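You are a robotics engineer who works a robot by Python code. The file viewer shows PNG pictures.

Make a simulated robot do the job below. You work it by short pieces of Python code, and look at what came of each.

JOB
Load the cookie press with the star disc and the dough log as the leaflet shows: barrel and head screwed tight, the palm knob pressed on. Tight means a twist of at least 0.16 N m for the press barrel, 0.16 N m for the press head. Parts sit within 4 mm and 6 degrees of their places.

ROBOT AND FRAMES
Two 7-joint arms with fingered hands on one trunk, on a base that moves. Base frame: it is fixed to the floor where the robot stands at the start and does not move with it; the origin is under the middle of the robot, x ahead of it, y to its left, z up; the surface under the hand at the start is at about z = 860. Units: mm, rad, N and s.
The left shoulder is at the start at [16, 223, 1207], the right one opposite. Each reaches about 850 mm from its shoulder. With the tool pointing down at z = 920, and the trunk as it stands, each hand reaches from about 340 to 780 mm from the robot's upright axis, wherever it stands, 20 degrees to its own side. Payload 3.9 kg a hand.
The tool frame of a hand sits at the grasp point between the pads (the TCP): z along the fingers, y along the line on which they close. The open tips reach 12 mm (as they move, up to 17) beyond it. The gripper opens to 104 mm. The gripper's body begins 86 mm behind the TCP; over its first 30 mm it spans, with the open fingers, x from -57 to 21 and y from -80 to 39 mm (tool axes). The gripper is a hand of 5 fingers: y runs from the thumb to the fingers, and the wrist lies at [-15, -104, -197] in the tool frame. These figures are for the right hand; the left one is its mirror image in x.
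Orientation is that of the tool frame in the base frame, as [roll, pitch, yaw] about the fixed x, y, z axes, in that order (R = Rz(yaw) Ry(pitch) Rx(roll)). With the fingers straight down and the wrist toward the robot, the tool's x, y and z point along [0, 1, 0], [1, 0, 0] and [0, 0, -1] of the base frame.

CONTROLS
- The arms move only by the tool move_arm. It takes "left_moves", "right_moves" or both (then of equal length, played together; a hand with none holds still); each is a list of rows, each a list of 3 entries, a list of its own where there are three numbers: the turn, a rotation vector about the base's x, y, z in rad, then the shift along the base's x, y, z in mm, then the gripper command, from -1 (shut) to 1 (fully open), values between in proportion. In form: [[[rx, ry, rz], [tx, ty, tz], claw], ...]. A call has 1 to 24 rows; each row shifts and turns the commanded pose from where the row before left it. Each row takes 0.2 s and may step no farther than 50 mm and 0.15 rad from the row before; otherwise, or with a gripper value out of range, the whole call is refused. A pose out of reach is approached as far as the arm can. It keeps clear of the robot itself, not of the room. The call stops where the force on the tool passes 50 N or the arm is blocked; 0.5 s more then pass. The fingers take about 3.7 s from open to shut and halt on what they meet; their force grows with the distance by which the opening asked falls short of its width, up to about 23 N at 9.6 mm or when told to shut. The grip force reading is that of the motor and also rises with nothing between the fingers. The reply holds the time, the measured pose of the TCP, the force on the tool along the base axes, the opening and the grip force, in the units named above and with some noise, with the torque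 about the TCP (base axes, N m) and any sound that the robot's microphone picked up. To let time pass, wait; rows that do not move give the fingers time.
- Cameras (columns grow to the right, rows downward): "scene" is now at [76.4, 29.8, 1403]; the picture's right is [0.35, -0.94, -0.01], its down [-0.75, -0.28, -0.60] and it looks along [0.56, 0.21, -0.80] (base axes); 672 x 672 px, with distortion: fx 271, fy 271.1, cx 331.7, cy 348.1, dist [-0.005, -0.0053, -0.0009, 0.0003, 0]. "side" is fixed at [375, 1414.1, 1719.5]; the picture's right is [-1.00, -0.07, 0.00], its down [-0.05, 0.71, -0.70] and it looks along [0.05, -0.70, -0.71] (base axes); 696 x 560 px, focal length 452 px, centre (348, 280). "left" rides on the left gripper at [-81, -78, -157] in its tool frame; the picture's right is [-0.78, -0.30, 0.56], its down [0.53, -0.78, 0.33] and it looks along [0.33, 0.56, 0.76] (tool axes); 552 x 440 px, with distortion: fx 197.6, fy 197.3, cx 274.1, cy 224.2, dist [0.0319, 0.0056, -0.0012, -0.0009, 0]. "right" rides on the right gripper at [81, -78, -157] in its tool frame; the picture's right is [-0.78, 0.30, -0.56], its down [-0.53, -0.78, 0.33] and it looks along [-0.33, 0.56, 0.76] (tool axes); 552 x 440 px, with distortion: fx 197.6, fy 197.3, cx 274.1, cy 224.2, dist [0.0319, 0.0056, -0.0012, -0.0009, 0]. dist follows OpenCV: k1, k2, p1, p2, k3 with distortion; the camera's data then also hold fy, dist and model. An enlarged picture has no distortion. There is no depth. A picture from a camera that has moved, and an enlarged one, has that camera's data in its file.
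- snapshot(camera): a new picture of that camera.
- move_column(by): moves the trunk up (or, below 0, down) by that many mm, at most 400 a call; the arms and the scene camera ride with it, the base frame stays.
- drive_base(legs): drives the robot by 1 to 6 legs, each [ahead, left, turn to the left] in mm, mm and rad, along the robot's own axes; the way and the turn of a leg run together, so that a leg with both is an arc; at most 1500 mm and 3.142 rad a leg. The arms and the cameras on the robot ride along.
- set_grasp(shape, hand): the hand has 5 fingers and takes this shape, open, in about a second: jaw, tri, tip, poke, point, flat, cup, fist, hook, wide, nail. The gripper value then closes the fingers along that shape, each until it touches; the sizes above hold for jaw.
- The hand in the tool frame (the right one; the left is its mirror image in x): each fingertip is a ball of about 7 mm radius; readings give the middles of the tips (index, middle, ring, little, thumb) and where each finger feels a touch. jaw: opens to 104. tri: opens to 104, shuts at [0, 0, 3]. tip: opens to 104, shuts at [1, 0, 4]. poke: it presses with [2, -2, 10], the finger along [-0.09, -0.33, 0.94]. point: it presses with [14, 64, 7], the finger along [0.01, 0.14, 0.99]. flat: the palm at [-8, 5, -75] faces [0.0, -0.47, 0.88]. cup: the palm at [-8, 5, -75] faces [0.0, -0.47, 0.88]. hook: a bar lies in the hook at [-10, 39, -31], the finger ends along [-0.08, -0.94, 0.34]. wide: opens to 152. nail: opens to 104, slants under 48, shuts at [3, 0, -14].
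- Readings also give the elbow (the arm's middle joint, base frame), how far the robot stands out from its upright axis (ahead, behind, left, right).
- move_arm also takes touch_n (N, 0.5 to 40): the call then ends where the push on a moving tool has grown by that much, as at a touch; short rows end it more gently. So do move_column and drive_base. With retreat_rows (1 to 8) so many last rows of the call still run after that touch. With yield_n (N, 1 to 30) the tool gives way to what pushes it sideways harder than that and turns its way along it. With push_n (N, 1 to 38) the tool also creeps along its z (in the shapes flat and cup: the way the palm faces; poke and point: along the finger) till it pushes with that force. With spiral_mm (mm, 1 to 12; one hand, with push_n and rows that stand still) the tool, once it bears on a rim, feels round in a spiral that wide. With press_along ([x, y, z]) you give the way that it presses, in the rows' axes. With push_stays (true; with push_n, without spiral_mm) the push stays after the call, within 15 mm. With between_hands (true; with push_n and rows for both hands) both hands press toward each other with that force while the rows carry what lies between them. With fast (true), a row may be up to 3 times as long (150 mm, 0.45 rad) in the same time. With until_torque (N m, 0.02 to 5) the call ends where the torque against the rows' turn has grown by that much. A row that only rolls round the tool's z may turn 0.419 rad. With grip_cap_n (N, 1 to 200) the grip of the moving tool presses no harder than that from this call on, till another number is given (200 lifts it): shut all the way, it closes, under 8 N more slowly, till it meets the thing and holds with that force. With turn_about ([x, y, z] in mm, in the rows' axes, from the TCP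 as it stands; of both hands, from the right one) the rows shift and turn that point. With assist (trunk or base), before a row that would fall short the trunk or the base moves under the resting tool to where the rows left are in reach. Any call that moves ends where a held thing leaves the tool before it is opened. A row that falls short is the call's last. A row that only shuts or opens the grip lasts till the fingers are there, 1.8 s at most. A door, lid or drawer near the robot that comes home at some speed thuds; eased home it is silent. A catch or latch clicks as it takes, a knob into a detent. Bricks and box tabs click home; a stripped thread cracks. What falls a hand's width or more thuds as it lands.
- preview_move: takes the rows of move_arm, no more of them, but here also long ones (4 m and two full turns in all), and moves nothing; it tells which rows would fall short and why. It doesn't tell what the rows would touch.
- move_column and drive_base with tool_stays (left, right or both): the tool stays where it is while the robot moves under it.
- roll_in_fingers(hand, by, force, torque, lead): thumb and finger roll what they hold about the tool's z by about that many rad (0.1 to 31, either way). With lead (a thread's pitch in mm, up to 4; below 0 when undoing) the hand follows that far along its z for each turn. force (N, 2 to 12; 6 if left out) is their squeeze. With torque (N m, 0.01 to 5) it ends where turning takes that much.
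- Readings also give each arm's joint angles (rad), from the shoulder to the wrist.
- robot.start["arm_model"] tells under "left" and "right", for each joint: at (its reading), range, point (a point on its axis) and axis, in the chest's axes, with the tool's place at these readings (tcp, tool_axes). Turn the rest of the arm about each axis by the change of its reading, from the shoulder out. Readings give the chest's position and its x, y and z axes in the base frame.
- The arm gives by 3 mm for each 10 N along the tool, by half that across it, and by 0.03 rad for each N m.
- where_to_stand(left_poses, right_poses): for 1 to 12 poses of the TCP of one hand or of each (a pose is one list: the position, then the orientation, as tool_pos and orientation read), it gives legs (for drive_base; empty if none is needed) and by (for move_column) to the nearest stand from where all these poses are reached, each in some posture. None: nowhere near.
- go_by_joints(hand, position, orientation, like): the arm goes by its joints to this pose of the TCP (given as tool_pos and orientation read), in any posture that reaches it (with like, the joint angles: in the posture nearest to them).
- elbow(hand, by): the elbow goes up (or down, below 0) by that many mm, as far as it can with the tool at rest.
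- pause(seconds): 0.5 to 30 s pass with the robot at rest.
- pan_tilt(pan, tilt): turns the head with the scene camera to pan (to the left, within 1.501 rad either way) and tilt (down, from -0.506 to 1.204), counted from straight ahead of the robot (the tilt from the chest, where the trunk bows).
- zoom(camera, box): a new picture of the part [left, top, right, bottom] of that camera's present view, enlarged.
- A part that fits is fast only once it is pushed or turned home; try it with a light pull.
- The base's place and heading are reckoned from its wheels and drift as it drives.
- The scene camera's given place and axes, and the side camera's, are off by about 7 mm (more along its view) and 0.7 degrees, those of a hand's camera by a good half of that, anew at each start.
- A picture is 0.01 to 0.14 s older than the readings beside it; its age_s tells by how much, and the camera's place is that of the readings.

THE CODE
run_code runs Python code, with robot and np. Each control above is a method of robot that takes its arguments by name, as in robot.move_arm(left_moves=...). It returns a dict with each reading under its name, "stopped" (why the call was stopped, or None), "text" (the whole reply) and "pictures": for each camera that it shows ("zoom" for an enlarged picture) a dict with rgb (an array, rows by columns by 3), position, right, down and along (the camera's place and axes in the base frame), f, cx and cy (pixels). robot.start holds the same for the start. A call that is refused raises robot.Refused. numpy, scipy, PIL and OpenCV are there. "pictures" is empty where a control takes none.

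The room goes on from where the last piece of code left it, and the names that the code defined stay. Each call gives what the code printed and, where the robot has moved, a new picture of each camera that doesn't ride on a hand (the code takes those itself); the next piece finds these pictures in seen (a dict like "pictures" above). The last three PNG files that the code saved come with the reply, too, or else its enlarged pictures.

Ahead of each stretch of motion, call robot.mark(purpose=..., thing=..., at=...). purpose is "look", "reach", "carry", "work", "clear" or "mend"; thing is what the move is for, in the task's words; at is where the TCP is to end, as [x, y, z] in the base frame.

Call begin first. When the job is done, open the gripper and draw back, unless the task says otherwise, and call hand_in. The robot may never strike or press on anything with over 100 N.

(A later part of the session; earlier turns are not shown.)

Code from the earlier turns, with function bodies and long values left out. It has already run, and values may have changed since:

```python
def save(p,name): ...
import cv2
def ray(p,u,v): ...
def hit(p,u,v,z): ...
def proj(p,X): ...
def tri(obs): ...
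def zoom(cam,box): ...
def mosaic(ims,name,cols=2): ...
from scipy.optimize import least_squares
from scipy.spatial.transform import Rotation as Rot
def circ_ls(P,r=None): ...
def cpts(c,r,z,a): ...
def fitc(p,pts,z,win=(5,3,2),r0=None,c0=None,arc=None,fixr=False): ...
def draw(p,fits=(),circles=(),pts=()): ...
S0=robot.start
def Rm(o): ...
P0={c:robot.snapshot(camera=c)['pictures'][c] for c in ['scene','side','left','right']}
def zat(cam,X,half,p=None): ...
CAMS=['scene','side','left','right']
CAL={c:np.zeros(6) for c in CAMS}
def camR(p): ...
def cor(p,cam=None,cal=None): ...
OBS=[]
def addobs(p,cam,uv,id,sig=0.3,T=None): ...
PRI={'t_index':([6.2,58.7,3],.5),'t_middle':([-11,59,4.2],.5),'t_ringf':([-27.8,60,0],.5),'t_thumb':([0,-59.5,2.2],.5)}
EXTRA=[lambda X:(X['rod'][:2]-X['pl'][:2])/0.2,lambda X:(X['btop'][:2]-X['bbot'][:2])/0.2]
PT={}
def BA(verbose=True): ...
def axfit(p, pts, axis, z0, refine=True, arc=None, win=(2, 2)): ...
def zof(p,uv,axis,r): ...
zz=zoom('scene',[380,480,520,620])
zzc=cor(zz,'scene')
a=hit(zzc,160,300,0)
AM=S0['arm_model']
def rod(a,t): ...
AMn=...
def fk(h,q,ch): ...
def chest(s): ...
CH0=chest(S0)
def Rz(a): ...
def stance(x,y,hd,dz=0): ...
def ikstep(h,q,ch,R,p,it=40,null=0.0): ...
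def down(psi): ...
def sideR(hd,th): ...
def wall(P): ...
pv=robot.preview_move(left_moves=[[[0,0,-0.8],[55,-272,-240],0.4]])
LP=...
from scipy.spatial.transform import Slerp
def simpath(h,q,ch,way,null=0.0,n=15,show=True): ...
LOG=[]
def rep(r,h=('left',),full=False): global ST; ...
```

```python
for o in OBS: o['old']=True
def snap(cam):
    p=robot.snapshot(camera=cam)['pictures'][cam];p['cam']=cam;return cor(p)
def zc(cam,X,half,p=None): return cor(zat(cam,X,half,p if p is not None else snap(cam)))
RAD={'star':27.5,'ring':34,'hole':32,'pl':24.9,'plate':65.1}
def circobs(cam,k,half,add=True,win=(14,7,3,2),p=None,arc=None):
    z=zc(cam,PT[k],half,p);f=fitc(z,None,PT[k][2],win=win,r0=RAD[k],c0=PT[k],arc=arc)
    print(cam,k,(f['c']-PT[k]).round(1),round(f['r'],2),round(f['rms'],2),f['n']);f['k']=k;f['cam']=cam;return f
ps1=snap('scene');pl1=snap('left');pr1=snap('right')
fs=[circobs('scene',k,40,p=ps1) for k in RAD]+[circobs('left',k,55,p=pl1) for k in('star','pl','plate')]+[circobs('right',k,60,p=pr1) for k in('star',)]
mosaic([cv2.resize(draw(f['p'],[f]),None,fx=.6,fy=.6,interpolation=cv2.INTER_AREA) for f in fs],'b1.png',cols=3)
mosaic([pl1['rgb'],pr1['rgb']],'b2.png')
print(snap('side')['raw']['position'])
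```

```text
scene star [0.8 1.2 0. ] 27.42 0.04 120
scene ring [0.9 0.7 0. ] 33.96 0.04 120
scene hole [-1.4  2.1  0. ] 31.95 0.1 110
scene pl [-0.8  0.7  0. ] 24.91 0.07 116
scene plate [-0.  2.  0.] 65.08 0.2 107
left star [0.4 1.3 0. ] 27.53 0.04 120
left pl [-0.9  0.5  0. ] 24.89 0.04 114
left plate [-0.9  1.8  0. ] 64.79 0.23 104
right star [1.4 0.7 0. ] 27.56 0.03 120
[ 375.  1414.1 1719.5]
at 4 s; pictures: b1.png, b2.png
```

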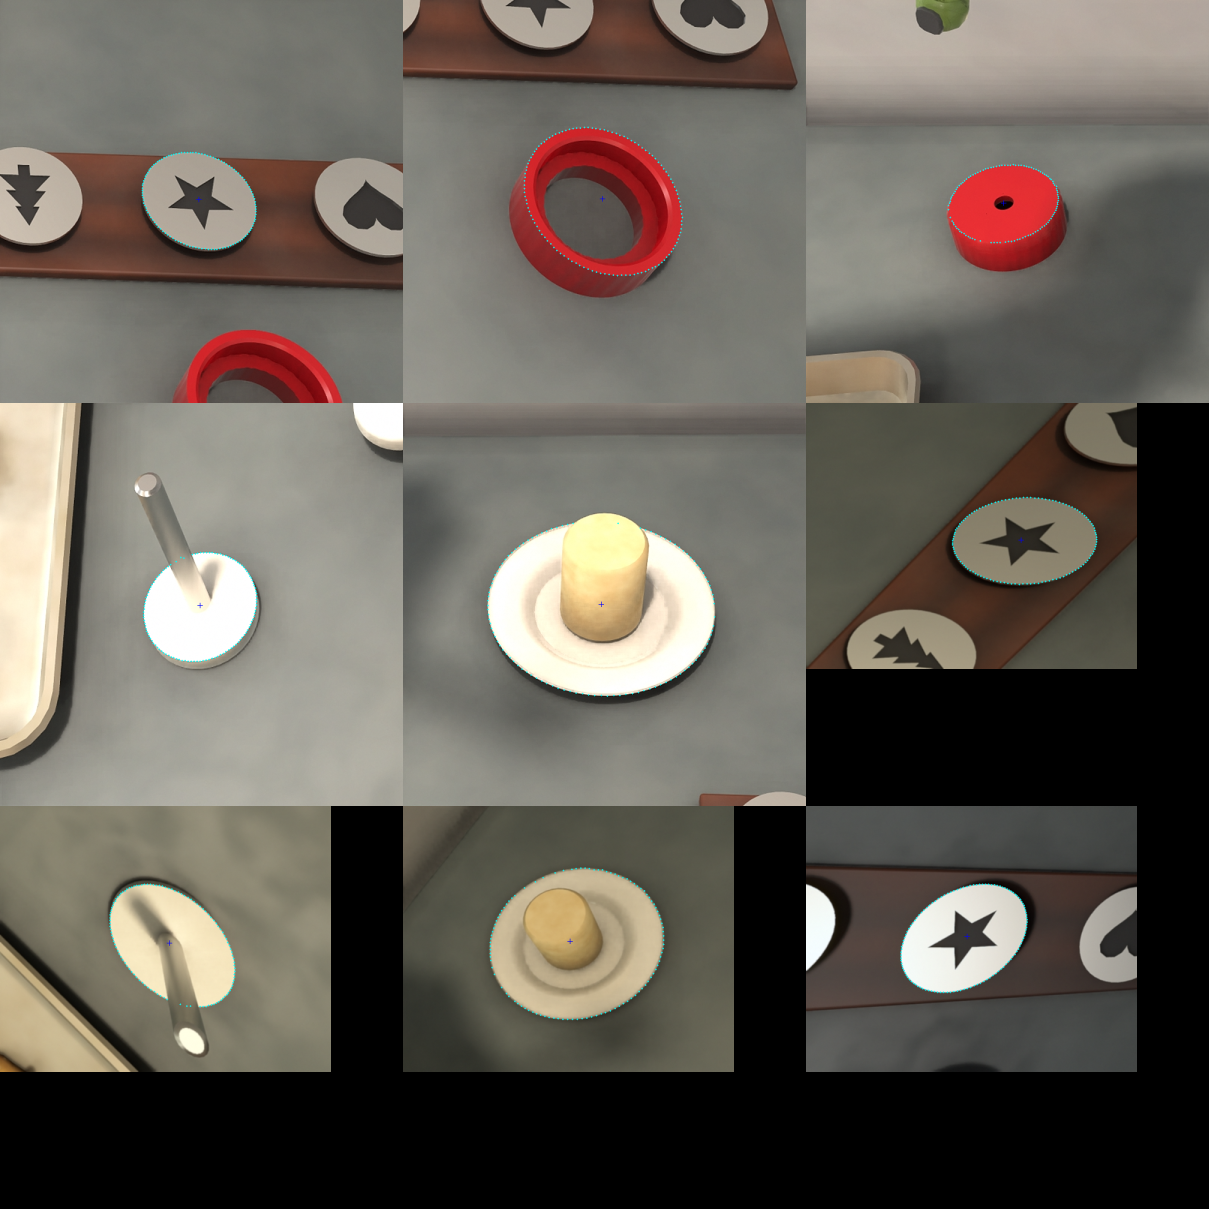

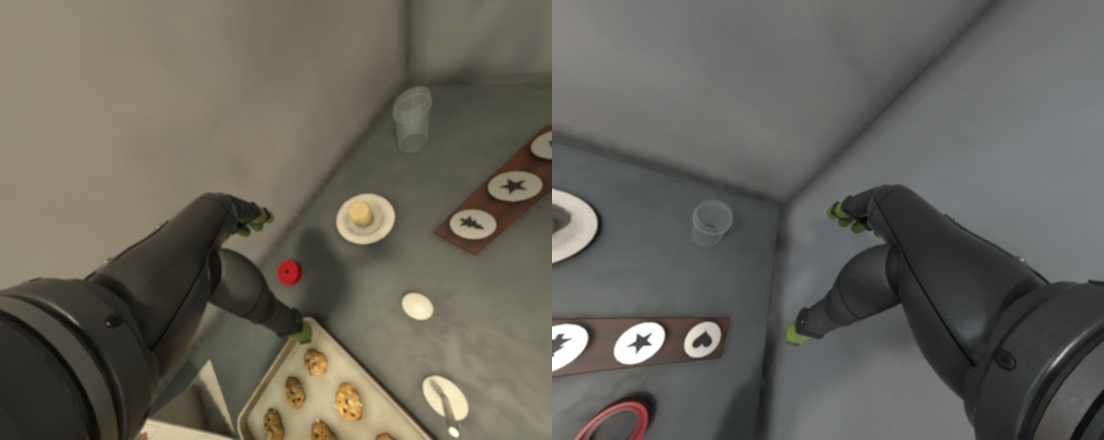

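```python
for f in fs: addobs(f['p'],f['cam'],f['uv'],f['k'],0.3)
DR=np.zeros(3)
def BA(verbose=True,show=None):
    global DR
    ids=sorted({o['id'] for o in OBS});nc=len(CAMS)
    def un(x): return {c:x[6*i:6*i+6] for i,c in enumerate(CAMS)},{k:x[6*nc+3*i:6*nc+3*i+3] for i,k in enumerate(ids)},x[-3:]
    def ro(cal,X,dr):
        Rc={c:Rot.from_rotvec(cal[c][3:]).as_matrix() for c in CAMS};out=[];Rd=Rz(dr[2]);td=np.array([dr[0],dr[1],0])
        for o in OBS:
            P=X[o['id']]
            if o['T'] is not None:
                P=o['T'][0]@P+o['T'][1]
                if o.get('old'): P=Rd@P+td
            if o.get('old') and o['cam']!='side': P=Rd.T@(P-td)
            v=Rc[o['cam']].T@(o['R'].T@(P-o['o'])-cal[o['cam']][:3]);out.append(v-o['d']*(v@o['d']))
        return np.array(out)
    sg=np.array([o['sig'] for o in OBS])[:,None]
    def f(x):
        cal,X,dr=un(x);r=[(ro(cal,X,dr)/sg).ravel(),dr/[5,5,.02]]
        for c in CAMS:
            s=0.55 if c in('left','right') else 1
            r.append(cal[c]/(s*np.array([5,5,8,.009,.009,.009])))
        for k,(m,s) in PRI.items(): r.append((X[k]-m)/s)
        for e in EXTRA: r.append(np.atleast_1d(e(X)))
        return np.concatenate(r)
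    x0=np.concatenate([CAL[c] for c in CAMS]+[PT.get(k,np.zeros(3) if k.startswith('t_') else np.array([450,100,880.])) for k in ids]+[DR])
    o=least_squares(f,x0,x_scale='jac');cal,X,DR=un(o.x);CAL.update(cal);PT.update(X)
    sd_=np.sqrt(np.diag(np.linalg.pinv(o.jac.T@o.jac)));_,SD,_=un(sd_)
    if verbose:
        for c in CAMS: print(c,CAL[c][:3].round(1),np.degrees(CAL[c][3:]).round(2))
        print('drift',DR.round(4))
        for k in ids:
            if not k.startswith('t_'): print(k,PT[k].round(1),SD[k].round(1))
        e=np.linalg.norm(ro(cal,X,DR),axis=1);print('rms',np.sqrt((e**2).mean()).round(2),[(OBS[i]['cam'],OBS[i]['id'],float(round(e[i],1))) for i in np.argsort(-e)[:6]])
BA()
def pose(h): return Rm(ST[h+'_orientation']),np.array(ST[h+'_tool_pos'],float)
def G(w): return float(np.clip(w/52-1,-1,1))
GR={'left':1.0,'right':1.0}
def dense(R0,p0,way,blend):
    Ps=[p0]+[np.array(p,float) for _,p in way];Rs=[R0]+[R for R,_ in way]
    L=[max(np.linalg.norm(Ps[i+1]-Ps[i]),Rot.from_matrix(Rs[i+1]@Rs[i].T).magnitude()*340,1e-3) for i in range(len(way))]
    S=np.r_[0,np.cumsum(L)];s=np.linspace(0,S[-1],600)
    P=np.stack([np.interp(s,S,[p[k] for p in Ps]) for k in range(3)],1)
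    for i in range(1,len(way)):
        b=min(blend,L[i-1]*.5,L[i]*.5);m=(s>S[i]-b)&(s<S[i]+b);u=((s[m]-S[i]+b)/(2*b))[:,None]
        A=Ps[i]+(Ps[i-1]-Ps[i])*b/L[i-1];B_=Ps[i]+(Ps[i+1]-Ps[i])*b/L[i];P[m]=(1-u)**2*A+2*u*(1-u)*Ps[i]+u*u*B_
    return s,P,Slerp(S,Rot.from_matrix(Rs))
def ease(n,k=2.5):
    i=np.arange(n)+.5;w=np.minimum(1,np.minimum(i,n-i)/k+.1);return np.cumsum(w)/w.sum()
def plan(h,way,g=None,step=42,n=None,blend=40,start=None):
    R0,p0=start or pose(h);s,P,sl=dense(R0,p0,way,blend)
    if n is None:
        n=1
        while np.diff(np.r_[0,ease(n)]).max()*s[-1]>step: n+=1
    g=GR[h] if g is None else g;rows=[];Rp,pp=R0,p0
    for u in ease(n):
        ss=min(u*s[-1],s[-1]);p=np.array([np.interp(ss,s,P[:,k]) for k in range(3)]);R=sl(ss).as_matrix()
        rows.append([Rot.from_matrix(R@Rp.T).as_rotvec().tolist(),(p-pp).tolist(),g]);Rp,pp=R,p
    return rows
def mv(h,rows,**kw):
    r=robot.move_arm(**{h+'_moves':rows},**kw);GR[h]=rows[-1][2];rep(r,(h,));return r
def prev(h,rows): t=robot.preview_move(**{h+'_moves':rows})['text'];print(len(rows),'rows:',t.split('\n'+h+' fingertips')[0]);return t.startswith('every row')
robot.mark(purpose='reach',thing='star disc',at=[465,-6,893])
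rep(robot.set_grasp(shape='tri',hand='left'));print(ST['left_fingertips'])
rows=plan('left',[(down(-48),[466,20,1000]),(down(-50),[*PT['star'][:2],925])],G(70))
if prev('left',rows): mv('left',rows);print(ST['left_fingertips'])
```

```text
scene [-2.5  4.4 -3.4] [ 0.27 -0.14 -0.54]
side [5.6 0.9 3.2] [ 0.05 -0.    0.24]
left [-2.7 -3.5 -3. ] [ 0.72 -0.1  -0.12]
right [ 2.2 -1.9  7.6] [-0.35  0.15 -0.57]
drift [ 0.7068 -1.0365  0.0049]
bbot [667.5 -23.9 861.8] [0.8 0.6 0.9]
btop [667.5 -23.9 989.6] [0.7 0.5 0.7]
hole [629.3 421.1 883.1] [0.8 0.6 0.8]
pl [301.2 318.4 872.5] [0.7 0.5 0.7]
plate [602.7 185.3 872.6] [0.7 0.4 0.7]
ring [360.8 -27.3 889.6] [0.7 0.4 0.8]
rod [301.2 318.5 994.2] [0.7 0.5 0.7]
star [464.7  -5.7 883.6] [0.7 0.4 0.7]
rms 0.34 [('side', 't_index', 1.2), ('left', 't_index', 0.9), ('left', 't_middle', 0.8), ('side', 't_thumb', 0.7), ('left', 't_ringf', 0.7), ('scene', 'bbot', 0.6)]
t 4.5 stopped: None {}
  left [485.0, 315.2, 1192.7] [-3.141, 0.002, 1.346] F [-0.9, -0.7, -0.2] T [0.0, 0.0, 0.02] w 102.2 ff 0.0 el [324.8, 578.3, 1197.6] q [1.122, 0.962, -0.527, 2.197, 1.141, -1.897, 0.855]
[[-8.2, 58.3, 2.3], [8.9, 59.3, 4.2], [24.3, -6.7, -52.2], [38.2, -8.9, -56.2], [0.2, -58.8, 2.8]]
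13 rows: every row is in reach
t 8.3 stopped: None {"left joints allow a turn about the tool's z of": [2.094, -1.396]}
  left [464.6, -7.1, 926.6] [-3.139, -0.006, 0.7] F [0.2, -0.6, 0.2] T [-0.03, -0.01, 0.0] w 70.5 ff 0.0 el [354.3, 377.3, 1076.0] q [0.913, 0.283, -1.208, 1.689, 0.59, -1.223, 0.607]
[[-8.7, 42.0, 4.2], [8.6, 42.2, 4.3], [25.9, -6.9, -55.8], [36.2, -7.7, -62.1], [-0.5, -43.2, 3.1]]
at 8 s; pictures: scene, side
```

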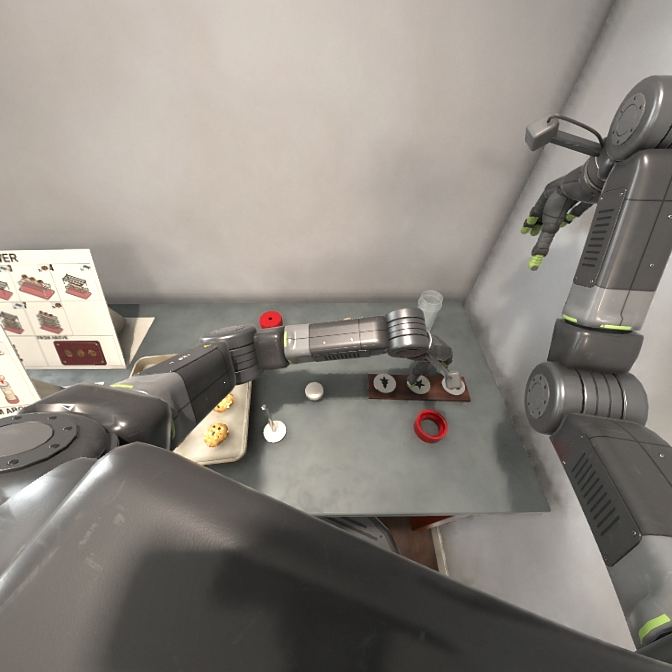

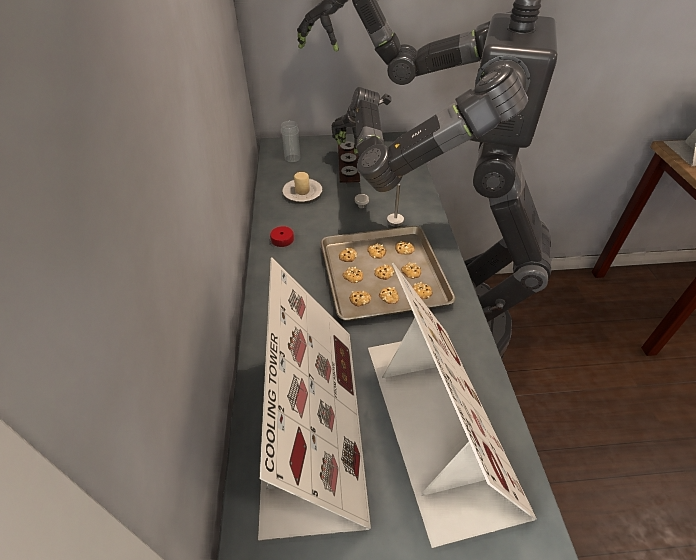

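```python
HE={'left':[],'right':[]}
def he_add(h,s,p):
    p=p.get('raw',p);R=Rm(s[h+'_orientation']);t=np.array(s[h+'_tool_pos']);Rc=camR(p)
    HE[h].append((Rc.T@R,Rc.T@(t-p['position'])))
he_add('left',S0,P0['left']);he_add('right',S0,P0['right']);he_add('left',LOG[1],pl1);he_add('right',LOG[1],pr1)
pl2=snap('left');pr2=snap('right');he_add('left',ST,pl2);he_add('right',ST,pr2)
for h in HE:
    for R,t in HE[h]: print(h,(-R.T@t).round(2),Rot.from_matrix(R).as_rotvec().round(4))
print(pr1['raw']['position'],pr2['raw']['position'],[l['right_tool_pos'] for l in LOG],[l['chest position'] for l in LOG])
f1=circobs('left','star',50,p=pl2)
R,p=pose('left');W=p+np.array(ST['left_fingertips'])@R.T
z1=zc('left',p+[0,0,-20],110,pl2);z2=zc('side',p+[0,0,30],58);z3=zc('scene',p,56);z4=zc('side',[330,350,1040],70)
mosaic([draw(z1,pts=W),draw(z2,pts=W),draw(z3,pts=W),draw(z4,pts=[ST['left_elbow']]),draw(f1['p'],[f1]),pl2['rgb']],'b1.png')
print(ST['text'])
```

```text
left [ -80.73  -78.73 -156.31] [0.6752 0.6701 2.5056]
left [ -80.9   -77.07 -154.99] [0.672  0.6689 2.5055]
left [ -81.94  -78.97 -155.19] [0.6733 0.6755 2.5063]
right [  80.37  -78.83 -156.26] [ 0.6709 -0.6753 -2.5071]
right [  81.4   -77.86 -156.82] [ 0.6719 -0.6723 -2.5082]
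right [  80.24  -78.93 -157.32] [ 0.6713 -0.6723 -2.5084]
[ 510.3  -26.2 1363.9] [ 510.2  -26.7 1363.8] [[587.5, -141.2, 1206.6], [567.9, -123.2, 1207.2], [568.4, -121.8, 1207.2], [569.1, -122.8, 1206.6]] [[-27.3, 1.9, 1266.7], [0.6, 156.4, 1267.4], [0.7, 156.8, 1267.4], [0.9, 154.0, 1268.9]]
left star [-1.4 -0.3  0. ] 27.31 0.03 120
t: 8.3
left_tool_pos: [464.6, -7.1, 926.6]
left_orientation: [-3.139, -0.006, 0.7]
left_wrist_force: [0.2, -0.6, 0.2]
left_ft_torque: [-0.03, -0.01, 0.0]
left_gripper_width: 70.5
left_finger_force: 0.0
left_shape: tri
left_fingertips: [[-8.7, 42.0, 4.2], [8.6, 42.2, 4.3], [25.9, -6.9, -55.8], [36.2, -7.7, -62.1], [-0.5, -43.2, 3.1]]
left_joint angles: [0.913, 0.283, -1.208, 1.689, 0.59, -1.223, 0.607]
left_elbow: [354.3, 377.3, 1076.0]
right_tool_pos: [569.1, -122.8, 1206.6]
right_orientation: [-3.14, 0.003, 1.348]
right_wrist_force: [0.1, -0.6, -0.1]
right_ft_torque: [0.05, -0.01, -0.01]
right_gripper_width: 103.6
right_finger_force: 0.1
right_shape: jaw
right_fingertips: [[6.2, 57.6, 2.5], [-10.5, 59.5, 4.2], [-27.8, 59.2, 0.1], [-42.3, 57.0, -18.9], [-0.2, -59.3, 1.8]]
right_joint angles: [1.159, -0.033, -0.166, 1.471, 0.056, -1.981, 0.183]
right_elbow: [292.2, -126.2, 1154.8]
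left joints allow a turn about the tool's z of: [2.094, -1.396]
trunk travel left (down, up): [-382.0, 10.0]
robot x, y, heading: [24.4, 145.7, -0.225]
stands out: [664.0, 307.0, 364.0, 280.0]
chest position: [0.9, 154.0, 1268.9]
chest axes: [[0.975, -0.2224, -0.0028], [0.2224, 0.975, 0.0001], [0.0027, -0.0007, 1.0]]
head pan, tilt: [0.358, 0.909]
at 8 s; pictures: none, as the robot has not moved
```

View /workdir/runs/start0/b1.png

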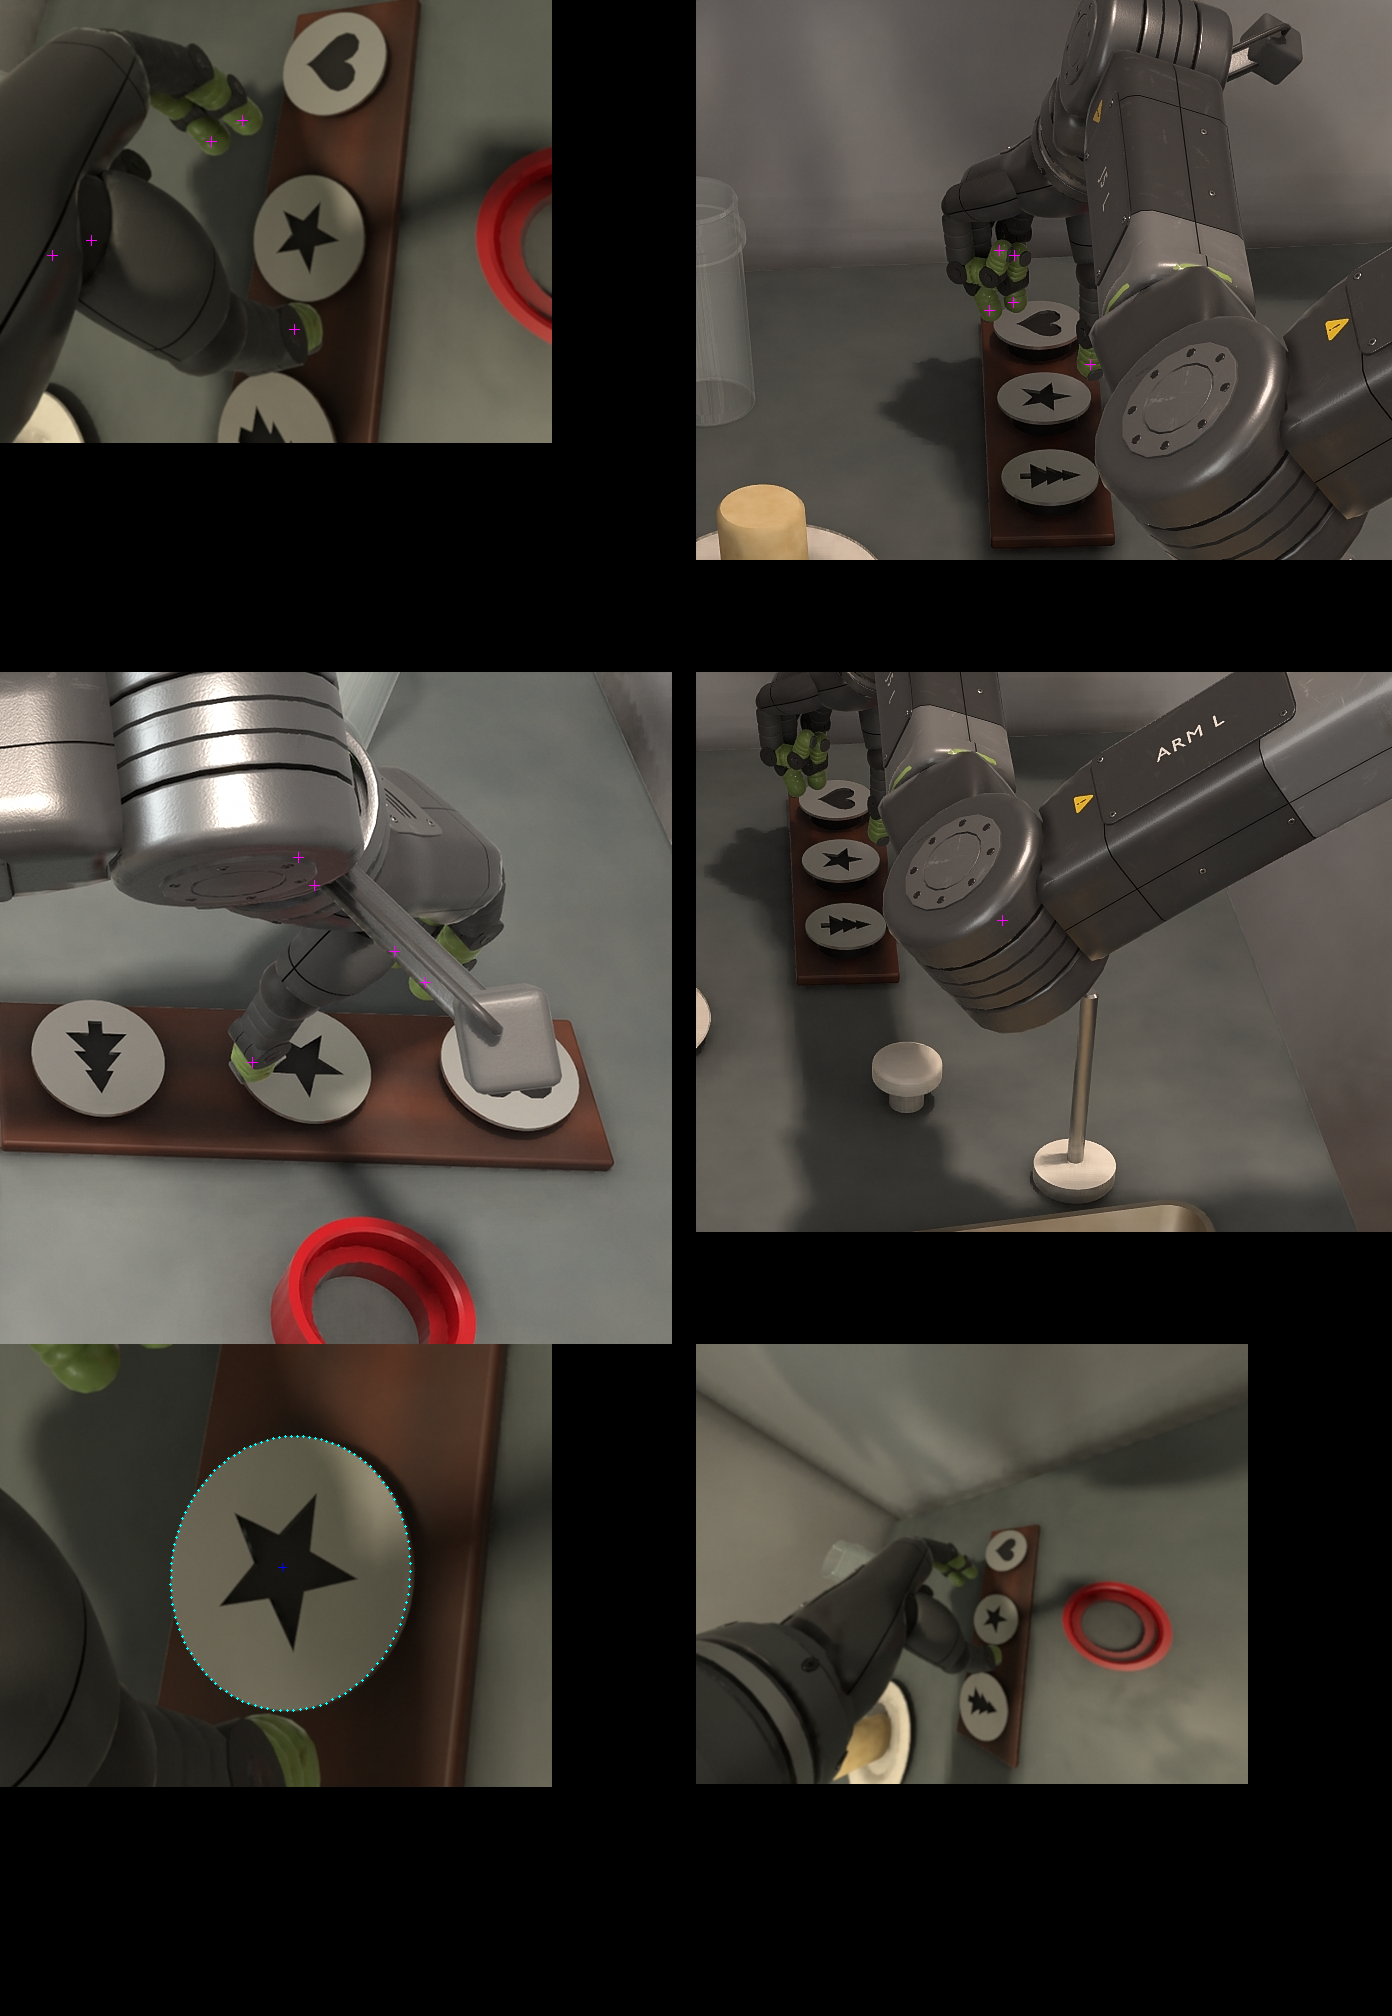

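```python
import os
_n=[0]
def show(ims,cols=2,sc=1.0):
    _n[0]+=1
    ims=[i['rgb'] if isinstance(i,dict) else i for i in ims]
    if sc!=1: ims=[cv2.resize(i,None,fx=sc,fy=sc,interpolation=cv2.INTER_AREA) for i in ims]
    mosaic(ims,f'v{_n[0]}.png',cols)
def tool_from_cam(h,p):
    p=p.get('raw',p);Rh=Rot.from_matrix([a for a,_ in HE[h]]).mean().as_matrix();th=np.mean([b for _,b in HE[h]],0);Rc=camR(p)
    return Rc@Rh,np.array(p['position'])+Rc@th
CUR={}
_rep=rep
def rep(r,h=('left',),full=False):
    _rep(r,h,full)
    for a in('left','right'):
        CUR[a]=snap(a);he_add(a,r,CUR[a])
CUR['left']=pl2;CUR['right']=pr2
def pose(h): return tool_from_cam(h,CUR[h])
print(pose('left'))
ch=chest(ST)
for nl in (0,0.002,0.01):
    simpath('left',np.array(LOG[2]['left_joint angles']),ch,[(down(-48),[466,20,1000]),(down(-50),[*PT['star'][:2],925])],nl)
def elbow_clear(q,ch,X=None,h='left'):
    X=PT['rod'] if X is None else X
    _,_,P,A=fk(h,q,ch);d=X-P[3];ax=abs(d@A[3]);rr=np.linalg.norm(d-(d@A[3])*A[3]);return np.hypot(max(ax-60,0),max(rr-48,0))
def raise_el(h,q,ch,dz):
    R,p,P,A=fk(h,q,ch);zt=P[3][2]+dz
    for i in range(400):
        Rc,pc_,P,A=fk(h,q,ch)
        if (P[3][2]-zt)*np.sign(dz)>=0: break
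        J=np.vstack([np.cross(A,pc_-P).T/300,A.T]);nv=np.linalg.svd(J)[2][-1]
        if (fk(h,q+1e-3*nv,ch)[2][3][2]-P[3][2])*dz<0: nv=-nv
        q=ikstep(h,q+.02*nv,ch,R,p,3)[0]
    return q
q0=np.array(ST['left_joint angles'])
for dz in (0,70,140):
    q=raise_el('left',q0,ch,dz) if dz else q0;print(dz,q.round(2))
    q=simpath('left',q,ch,[(down(-50),[464,-6,886])]);print(elbow_clear(q,ch))
    q=simpath('left',q,ch,[(down(-50),[361,-27,900])]);print(elbow_clear(q,ch))
f2=circobs('left','ring',75,p=pl2)
```

```text
(array([[ 7.64553023e-01,  6.44549268e-01,  3.86223688e-03],
       [ 6.44542748e-01, -7.64562732e-01,  2.91107376e-03],
       [ 4.82925285e-03,  2.63706528e-04, -9.99988304e-01]]), array([463.71320474,  -7.4471123 , 926.4156445 ]))
   [ 466   20 1000] err 0.0 wall el/wr 657.0 371.0 mg 0.13 el [ 365.  390. 1097.] q [ 0.96  0.33 -1.07  1.84  0.68 -1.41  0.6 ]
   [465.  -6. 925.] err 0.0 wall el/wr 645.0 348.0 mg 0.61 el [ 347.  376. 1069.] q [ 0.87  0.27 -1.15  1.68  0.57 -1.23  0.56]
   [ 466   20 1000] err 0.0 wall el/wr 667.0 371.0 mg 0.18 el [ 383.  403. 1132.] q [ 1.09  0.39 -1.23  1.84  0.75 -1.32  0.71]
   [465.  -6. 925.] err 0.0 wall el/wr 650.0 348.0 mg 0.68 el [ 369.  384. 1103.] q [ 1.    0.32 -1.33  1.68  0.65 -1.15  0.69]
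   [ 466   20 1000] err 0.0 wall el/wr 672.0 371.0 mg 0.2 el [ 397.  410. 1173.] q [ 1.24  0.42 -1.41  1.84  0.82 -1.21  0.83]
   [465.  -6. 925.] err 0.0 wall el/wr 650.0 348.0 mg 0.68 el [ 384.  386. 1131.] q [ 1.11  0.34 -1.46  1.68  0.69 -1.08  0.79]
0 [ 0.91  0.28 -1.21  1.69  0.59 -1.22  0.61]
   [464  -6 886] err 0.0 wall el/wr 645.0 345.0 mg 0.68 el [ 343.  379. 1065.] q [ 0.85  0.28 -1.24  1.62  0.54 -1.12  0.59]
30.831830190559344
   [361 -27 900] err 0.0 wall el/wr 633.0 341.0 mg 0.61 el [ 322.  360. 1040.] q [ 0.77  0.21 -1.31  1.86  0.36 -1.35  0.8 ]
0.0
70 [ 1.18  0.33 -1.54  1.69  0.72 -1.05  0.85]
   [464  -6 886] err 0.0 wall el/wr 646.0 345.0 mg 0.73 el [ 383.  382. 1129.] q [ 1.11  0.33 -1.57  1.62  0.65 -0.97  0.85]
95.8827047503679
   [361 -27 900] err 0.0 wall el/wr 624.0 341.0 mg 0.65 el [ 373.  358. 1108.] q [ 1.05  0.24 -1.6   1.86  0.48 -1.23  1.08]
68.50055063869783
140 [ 1.44  0.3  -1.87  1.69  0.8  -0.87  1.09]
   [464  -6 886] err 0.0 wall el/wr 626.0 345.0 mg 0.67 el [ 407.  365. 1195.] q [ 1.36  0.29 -1.89  1.62  0.72 -0.81  1.1 ]
155.49228074388182
   [361 -27 900] err 0.0 wall el/wr 600.0 341.0 mg 0.6 el [ 402.  338. 1179.] q [ 1.31  0.2  -1.87  1.86  0.56 -1.09  1.34]
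136.33496497045732
left ring [-0.6  0.2  0. ] 33.69 0.04 120
at 8 s; pictures: 110_zoom.png
```

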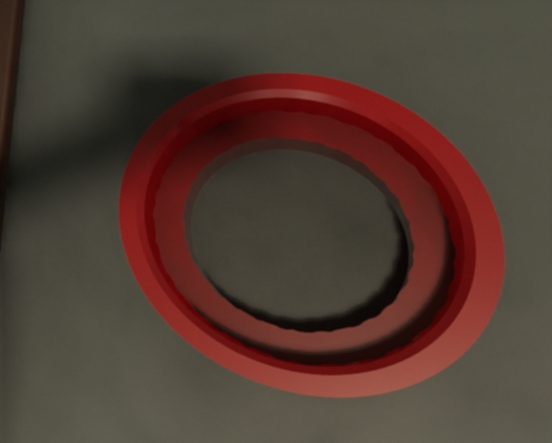

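```python
for f in (f1,f2): addobs(f['p'],'left',f['uv'],f['k'],0.2)
PRI2=[lambda X:(X['ring'][2]-888)/0.3,lambda X:(X['star'][2]-882.2)/0.3];EXTRA+=PRI2
BA()
rep(robot.elbow(hand='left',by=125))
Rg=down(-50);tg=PT['star']-0.55*Rg[:,1];tg[2]=PT['star'][2]-1+0.7+3.8
robot.mark(purpose='reach',thing='star disc',at=tg.round(1).tolist())
mv('left',plan('left',[(Rg,tg)],G(70),step=14));print(tg,pose('left')[1])
def look(k=None,half=90,tips=True,circles=(),h='left',dz=0,cams=('side','scene')):
    R,p=pose(h);W=p+np.array(ST[h+'_fingertips'])[[0,1,4]]@R.T;c=p+[0,0,dz]
    Z={h:zc(h,c,half,CUR[h])}
    for cm in cams: Z[cm]=zc(cm,c,{'side':40,'scene':40}.get(cm,half))
    show([draw(z,pts=W if tips else (),circles=circles) for z in Z.values()],cols=min(3,len(Z)) if len(Z)!=4 else 2);return Z
Z=look()
f=circobs('left','star',60,p=CUR['left']);R,p=pose('left');print('in tool',R.T@(f['c']-p))
```

```text
scene [-2.9  4.6 -4. ] [ 0.25 -0.14 -0.48]
side [ 5.5  0.9 -0.5] [-0.02 -0.    0.27]
left [-3.  -3.7 -2.9] [ 0.68 -0.09 -0.06]
right [ 2.4 -1.9  8. ] [-0.38  0.15 -0.55]
drift [ 0.4845 -0.9868  0.0047]
bbot [667.9 -24.2 860.3] [0.6 0.5 0.7]
btop [667.9 -24.2 988.6] [0.6 0.5 0.6]
hole [629.8 421.9 882.2] [0.7 0.6 0.5]
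pl [300.9 319.2 871.5] [0.5 0.4 0.4]
plate [603.  185.6 871.4] [0.5 0.4 0.4]
ring [360.5 -27.3 888.2] [0.3 0.3 0.3]
rod [300.9 319.3 993.7] [0.5 0.4 0.5]
star [464.6  -5.9 882.2] [0.4 0.3 0.2]
rms 0.37 [('side', 't_index', 1.1), ('left', 't_index', 1.1), ('left', 't_middle', 1.0), ('side', 't_thumb', 0.9), ('left', 't_ringf', 0.9), ('scene', 't_ringf', 0.6)]
t 9.7 stopped: None {}
  left [464.2, -7.1, 926.4] [-3.141, -0.003, 0.702] F [0.4, 0.1, -0.6] T [-0.01, 0.03, 0.02] w 70.5 ff 0.2 el [403.9, 377.8, 1197.5] q [1.356, 0.319, -1.761, 1.691, 0.775, -0.932, 1.014]
t 11.1 stopped: None {"left joints allow a turn about the tool's z of": [0.349, -2.269]}
  left [463.3, -4.5, 885.3] [3.14, 0.007, 0.69] F [0.0, 0.6, -0.4] T [-0.01, -0.02, -0.01] w 70.5 ff 0.1 el [400.1, 374.0, 1174.3] q [1.293, 0.316, -1.799, 1.632, 0.716, -0.85, 1.019]
[464.22303125  -5.43449603 885.70252411] [464.50833549  -4.1665075  886.82607635]
left star [ 0.1 -0.2  0. ] 27.49 0.07 115
in tool [-1.03933662  1.5770097   4.62894722]
at 11 s; pictures: scene, side
```

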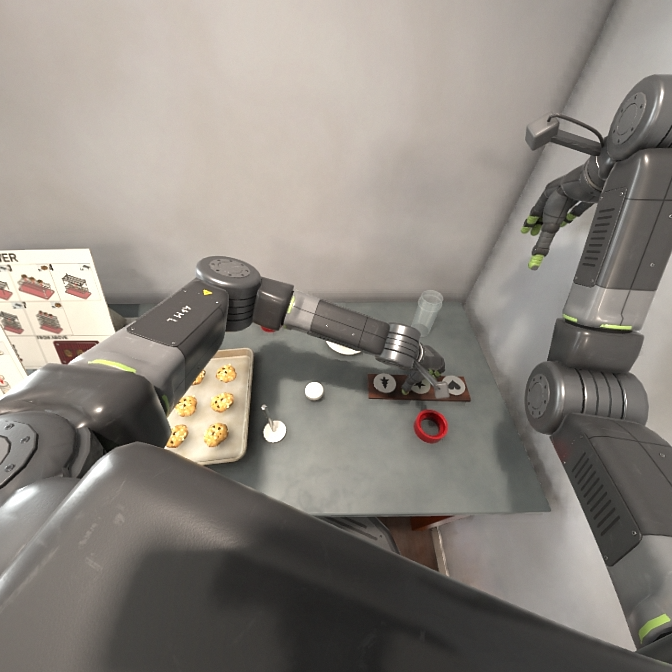

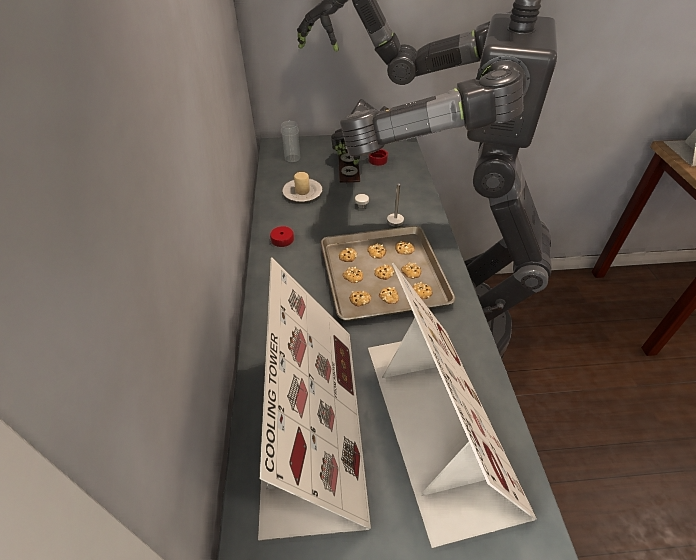

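```python
def look(half=90,tips=True,circles=(),h='left',dz=0,cams=('side','scene'),hs=40):
    R,p=pose(h);W=p+np.array(ST[h+'_fingertips'])[[0,1,4]]@R.T;c=p+[0,0,dz]
    Z={h:zc(h,c,half,CUR[h])}
    for cm in cams: Z[cm]=zc(cm,c,{'side':hs,'scene':hs}.get(cm,half))
    show([draw(z,pts=W if tips else (),circles=circles) for z in Z.values()],cols=2);return Z
Z=look(half=70,hs=28,cams=('side','scene','right'));print(ST['left_fingertips'])
for h in HE: print(h,np.mean([(-R.T@t) for R,t in HE[h]],0).round(2),np.std([(-R.T@t) for R,t in HE[h]],0).round(2))
```

```text
[[-8.7, 42.0, 4.2], [8.6, 42.2, 4.3], [25.9, -6.9, -55.8], [36.2, -7.7, -62.1], [-0.5, -43.2, 3.1]]
left [ -81.2   -78.1  -155.85] [0.78 0.91 1.02]
right [  80.66  -78.69 -156.73] [0.4  0.42 0.35]
at 11 s; pictures: v2.png
```

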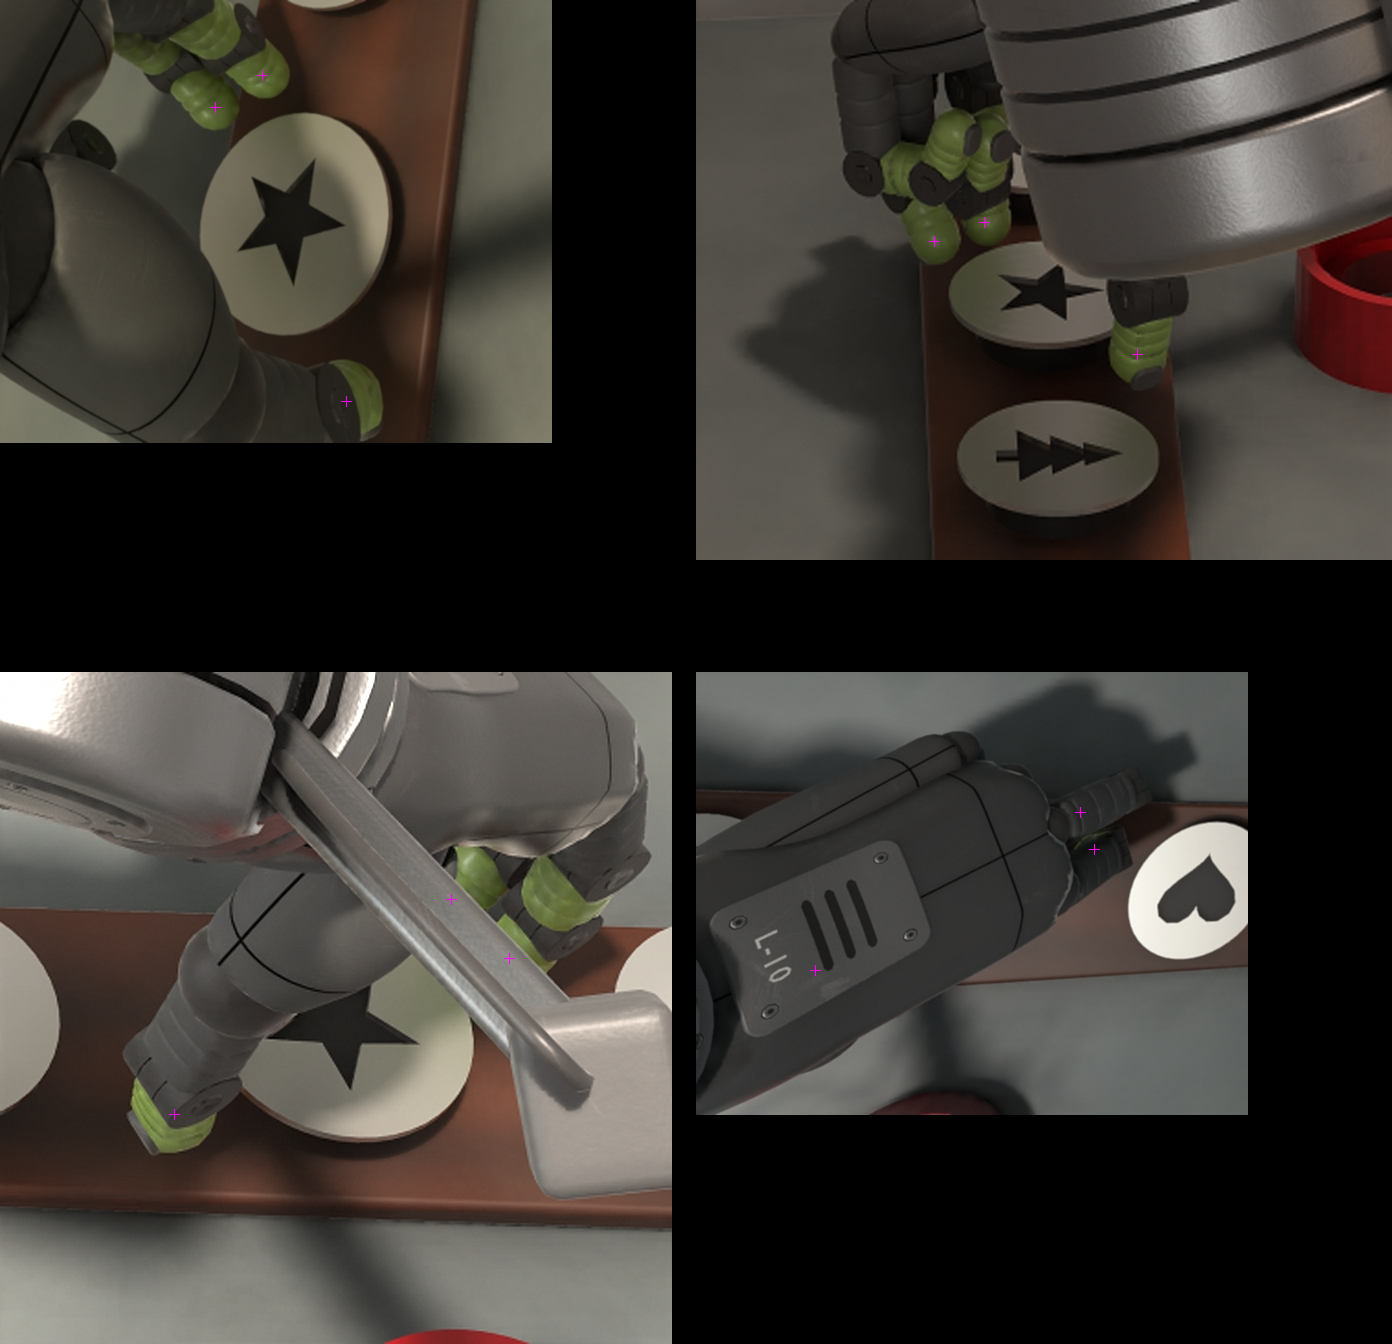

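```python
def tool_from_cam(h,p):
    p=p.get('raw',p);Rh=Rot.from_matrix([a for a,_ in HE[h]]).mean().as_matrix();Rc=camR(p)
    c=np.mean([(-R.T@t)*([-1,1,1] if k=='left' else 1) for k in HE for R,t in HE[k]],0)
    c=np.clip(c,[80.5,-78.5,-157.5],[81.5,-77.5,-156.55])*([-1,1,1] if h=='left' else 1)
    R=Rc@Rh;return R,np.array(p['position'])-R@c
def still(h,n,g=None): return [[[0,0,0],[0,0,0],GR[h] if g is None else g] for _ in range(n)]
rows=plan('left',[(Rg,tg)],G(63),n=1)+still('left',2,G(42))
mv('left',rows,grip_cap_n=6);print(ST['text'].split('right_tool_pos')[0]);print(pose('left')[1])
f=circobs('left','star',60,p=CUR['left']);R,p=pose('left');print('in tool',R.T@(f['c']-p))
Z=look(half=70,hs=28,cams=('side',))
```

```text
t 13.5 stopped: None {'left_mean force': [0.37, -0.02, 0.75], 'left_touch': [[-6.6, 27.0, 4.2], [7.8, 27.3, 4.2], None, None, [-1.3, -27.4, 3.8]], 'right_mean force': [0.26, -0.01, 0.05], "left joints allow a turn about the tool's z of": [0.524, -2.269]}
  left [464.0, -5.6, 886.3] [3.136, -0.003, 0.701] F [-0.6, 0.0, 1.7] T [0.02, -0.02, 0.03] w 49.5 ff 6.2 el [399.9, 373.2, 1173.9] q [1.288, 0.311, -1.798, 1.634, 0.695, -0.866, 1.037]
t: 13.5
left_tool_pos: [464.0, -5.6, 886.3]
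left_orientation: [3.136, -0.003, 0.701]
left_wrist_force: [-0.6, 0.0, 1.7]
left_mean force: [0.37, -0.02, 0.75]
left_ft_torque: [0.02, -0.02, 0.03]
left_gripper_width: 49.5
left_finger_force: 6.2
left_shape: tri
left_fingertips: [[-9.0, 31.8, 4.1], [9.4, 32.6, 4.1], [25.1, -5.1, -64.8], [37.1, -6.2, -70.5], [-0.1, -32.2, 2.9]]
left_touch: [[-6.6, 27.0, 4.2], [7.8, 27.3, 4.2], -, -, [-1.3, -27.4, 3.8]]
left_joint angles: [1.288, 0.311, -1.798, 1.634, 0.695, -0.866, 1.037]
left_elbow: [399.9, 373.2, 1173.9]

[462.96340096  -6.42364121 883.53613889]
left star [-2.7 -1.   0. ] 27.13 0.13 92
in tool [-1.08608007 -0.34980939  1.33201382]
at 14 s; pictures: scene, side, v3.png
```

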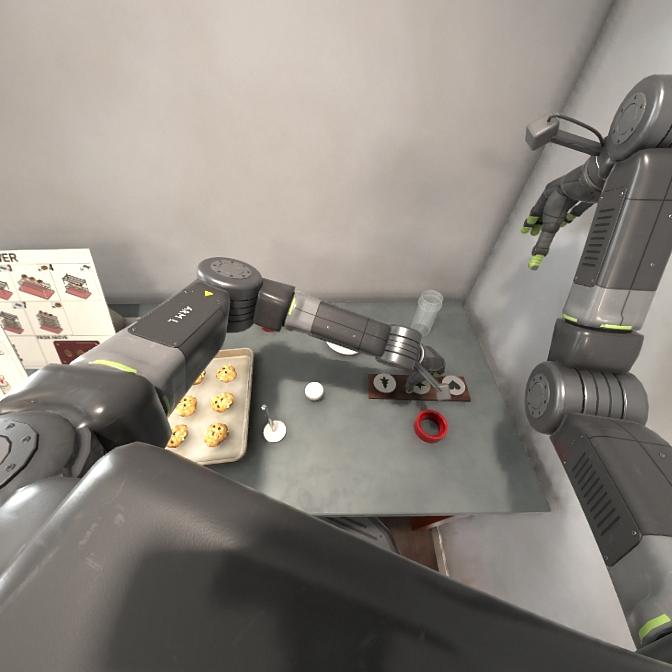

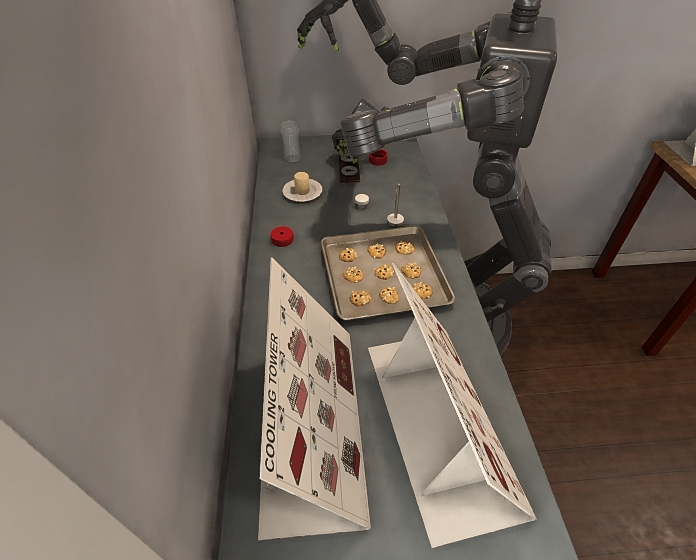

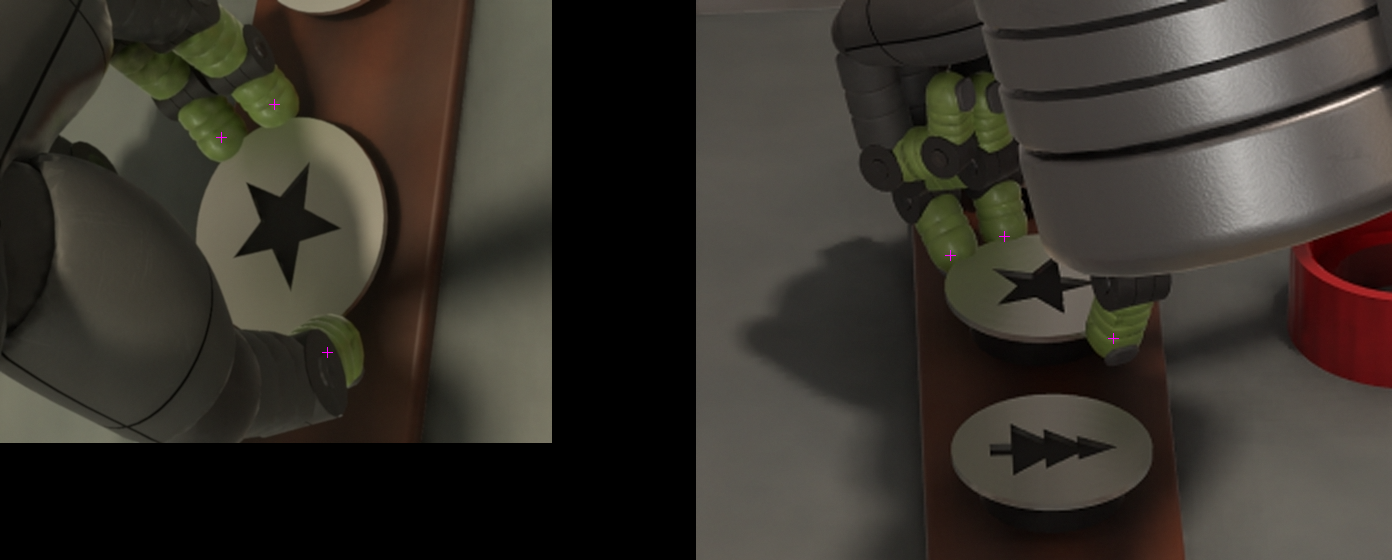

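```python
def pose(h):
    Ra,pa=tool_from_cam(h,CUR[h]);Rb,pb=Rm(ST[h+'_orientation']),np.array(ST[h+'_tool_pos'],float)
    return Rot.from_matrix([Ra,Rb]).mean().as_matrix(),(pa+pb)/2
RG=PT['ring'].copy()
t2=np.array([RG[0],RG[1],904.])
robot.mark(purpose='carry',thing='star disc',at=[RG[0],RG[1],900])
rows=plan('left',[(Rg,tg+[0,0,36]),(Rg,t2+[0,0,18]),(Rg,t2)],step=20,blend=18,start=(Rg,tg))
mv('left',rows);print(t2,pose('left')[1],tool_from_cam('left',CUR['left'])[1])
Z=look(half=70,hs=28,cams=('side','scene'),circles=[(RG,34)])
```

```text
t 15.8 stopped: stopped in row 10 (left hand): the held thing left the tool; the commanded pose is now the measured one {"left joints allow a turn about the tool's z of": [0.698, -1.047], 'stopped in row 10 (left hand)': 'the held thing left the tool; the commanded pose is now the measured one'}
  left [361.9, -27.3, 911.8] [-3.137, -0.004, 0.699] F [0.1, 0.3, -1.1] T [-0.02, 0.03, 0.0] w 41.8 ff 0.1 el [397.6, 346.8, 1165.4] q [1.265, 0.216, -1.782, 1.89, 0.572, -1.164, 1.267]
[360.50519691 -27.34258769 904.        ] [360.76915844 -27.23370664 911.59022108] [359.63831688 -27.16741329 911.38044216]
at 16 s; pictures: scene, side, v4.png
```

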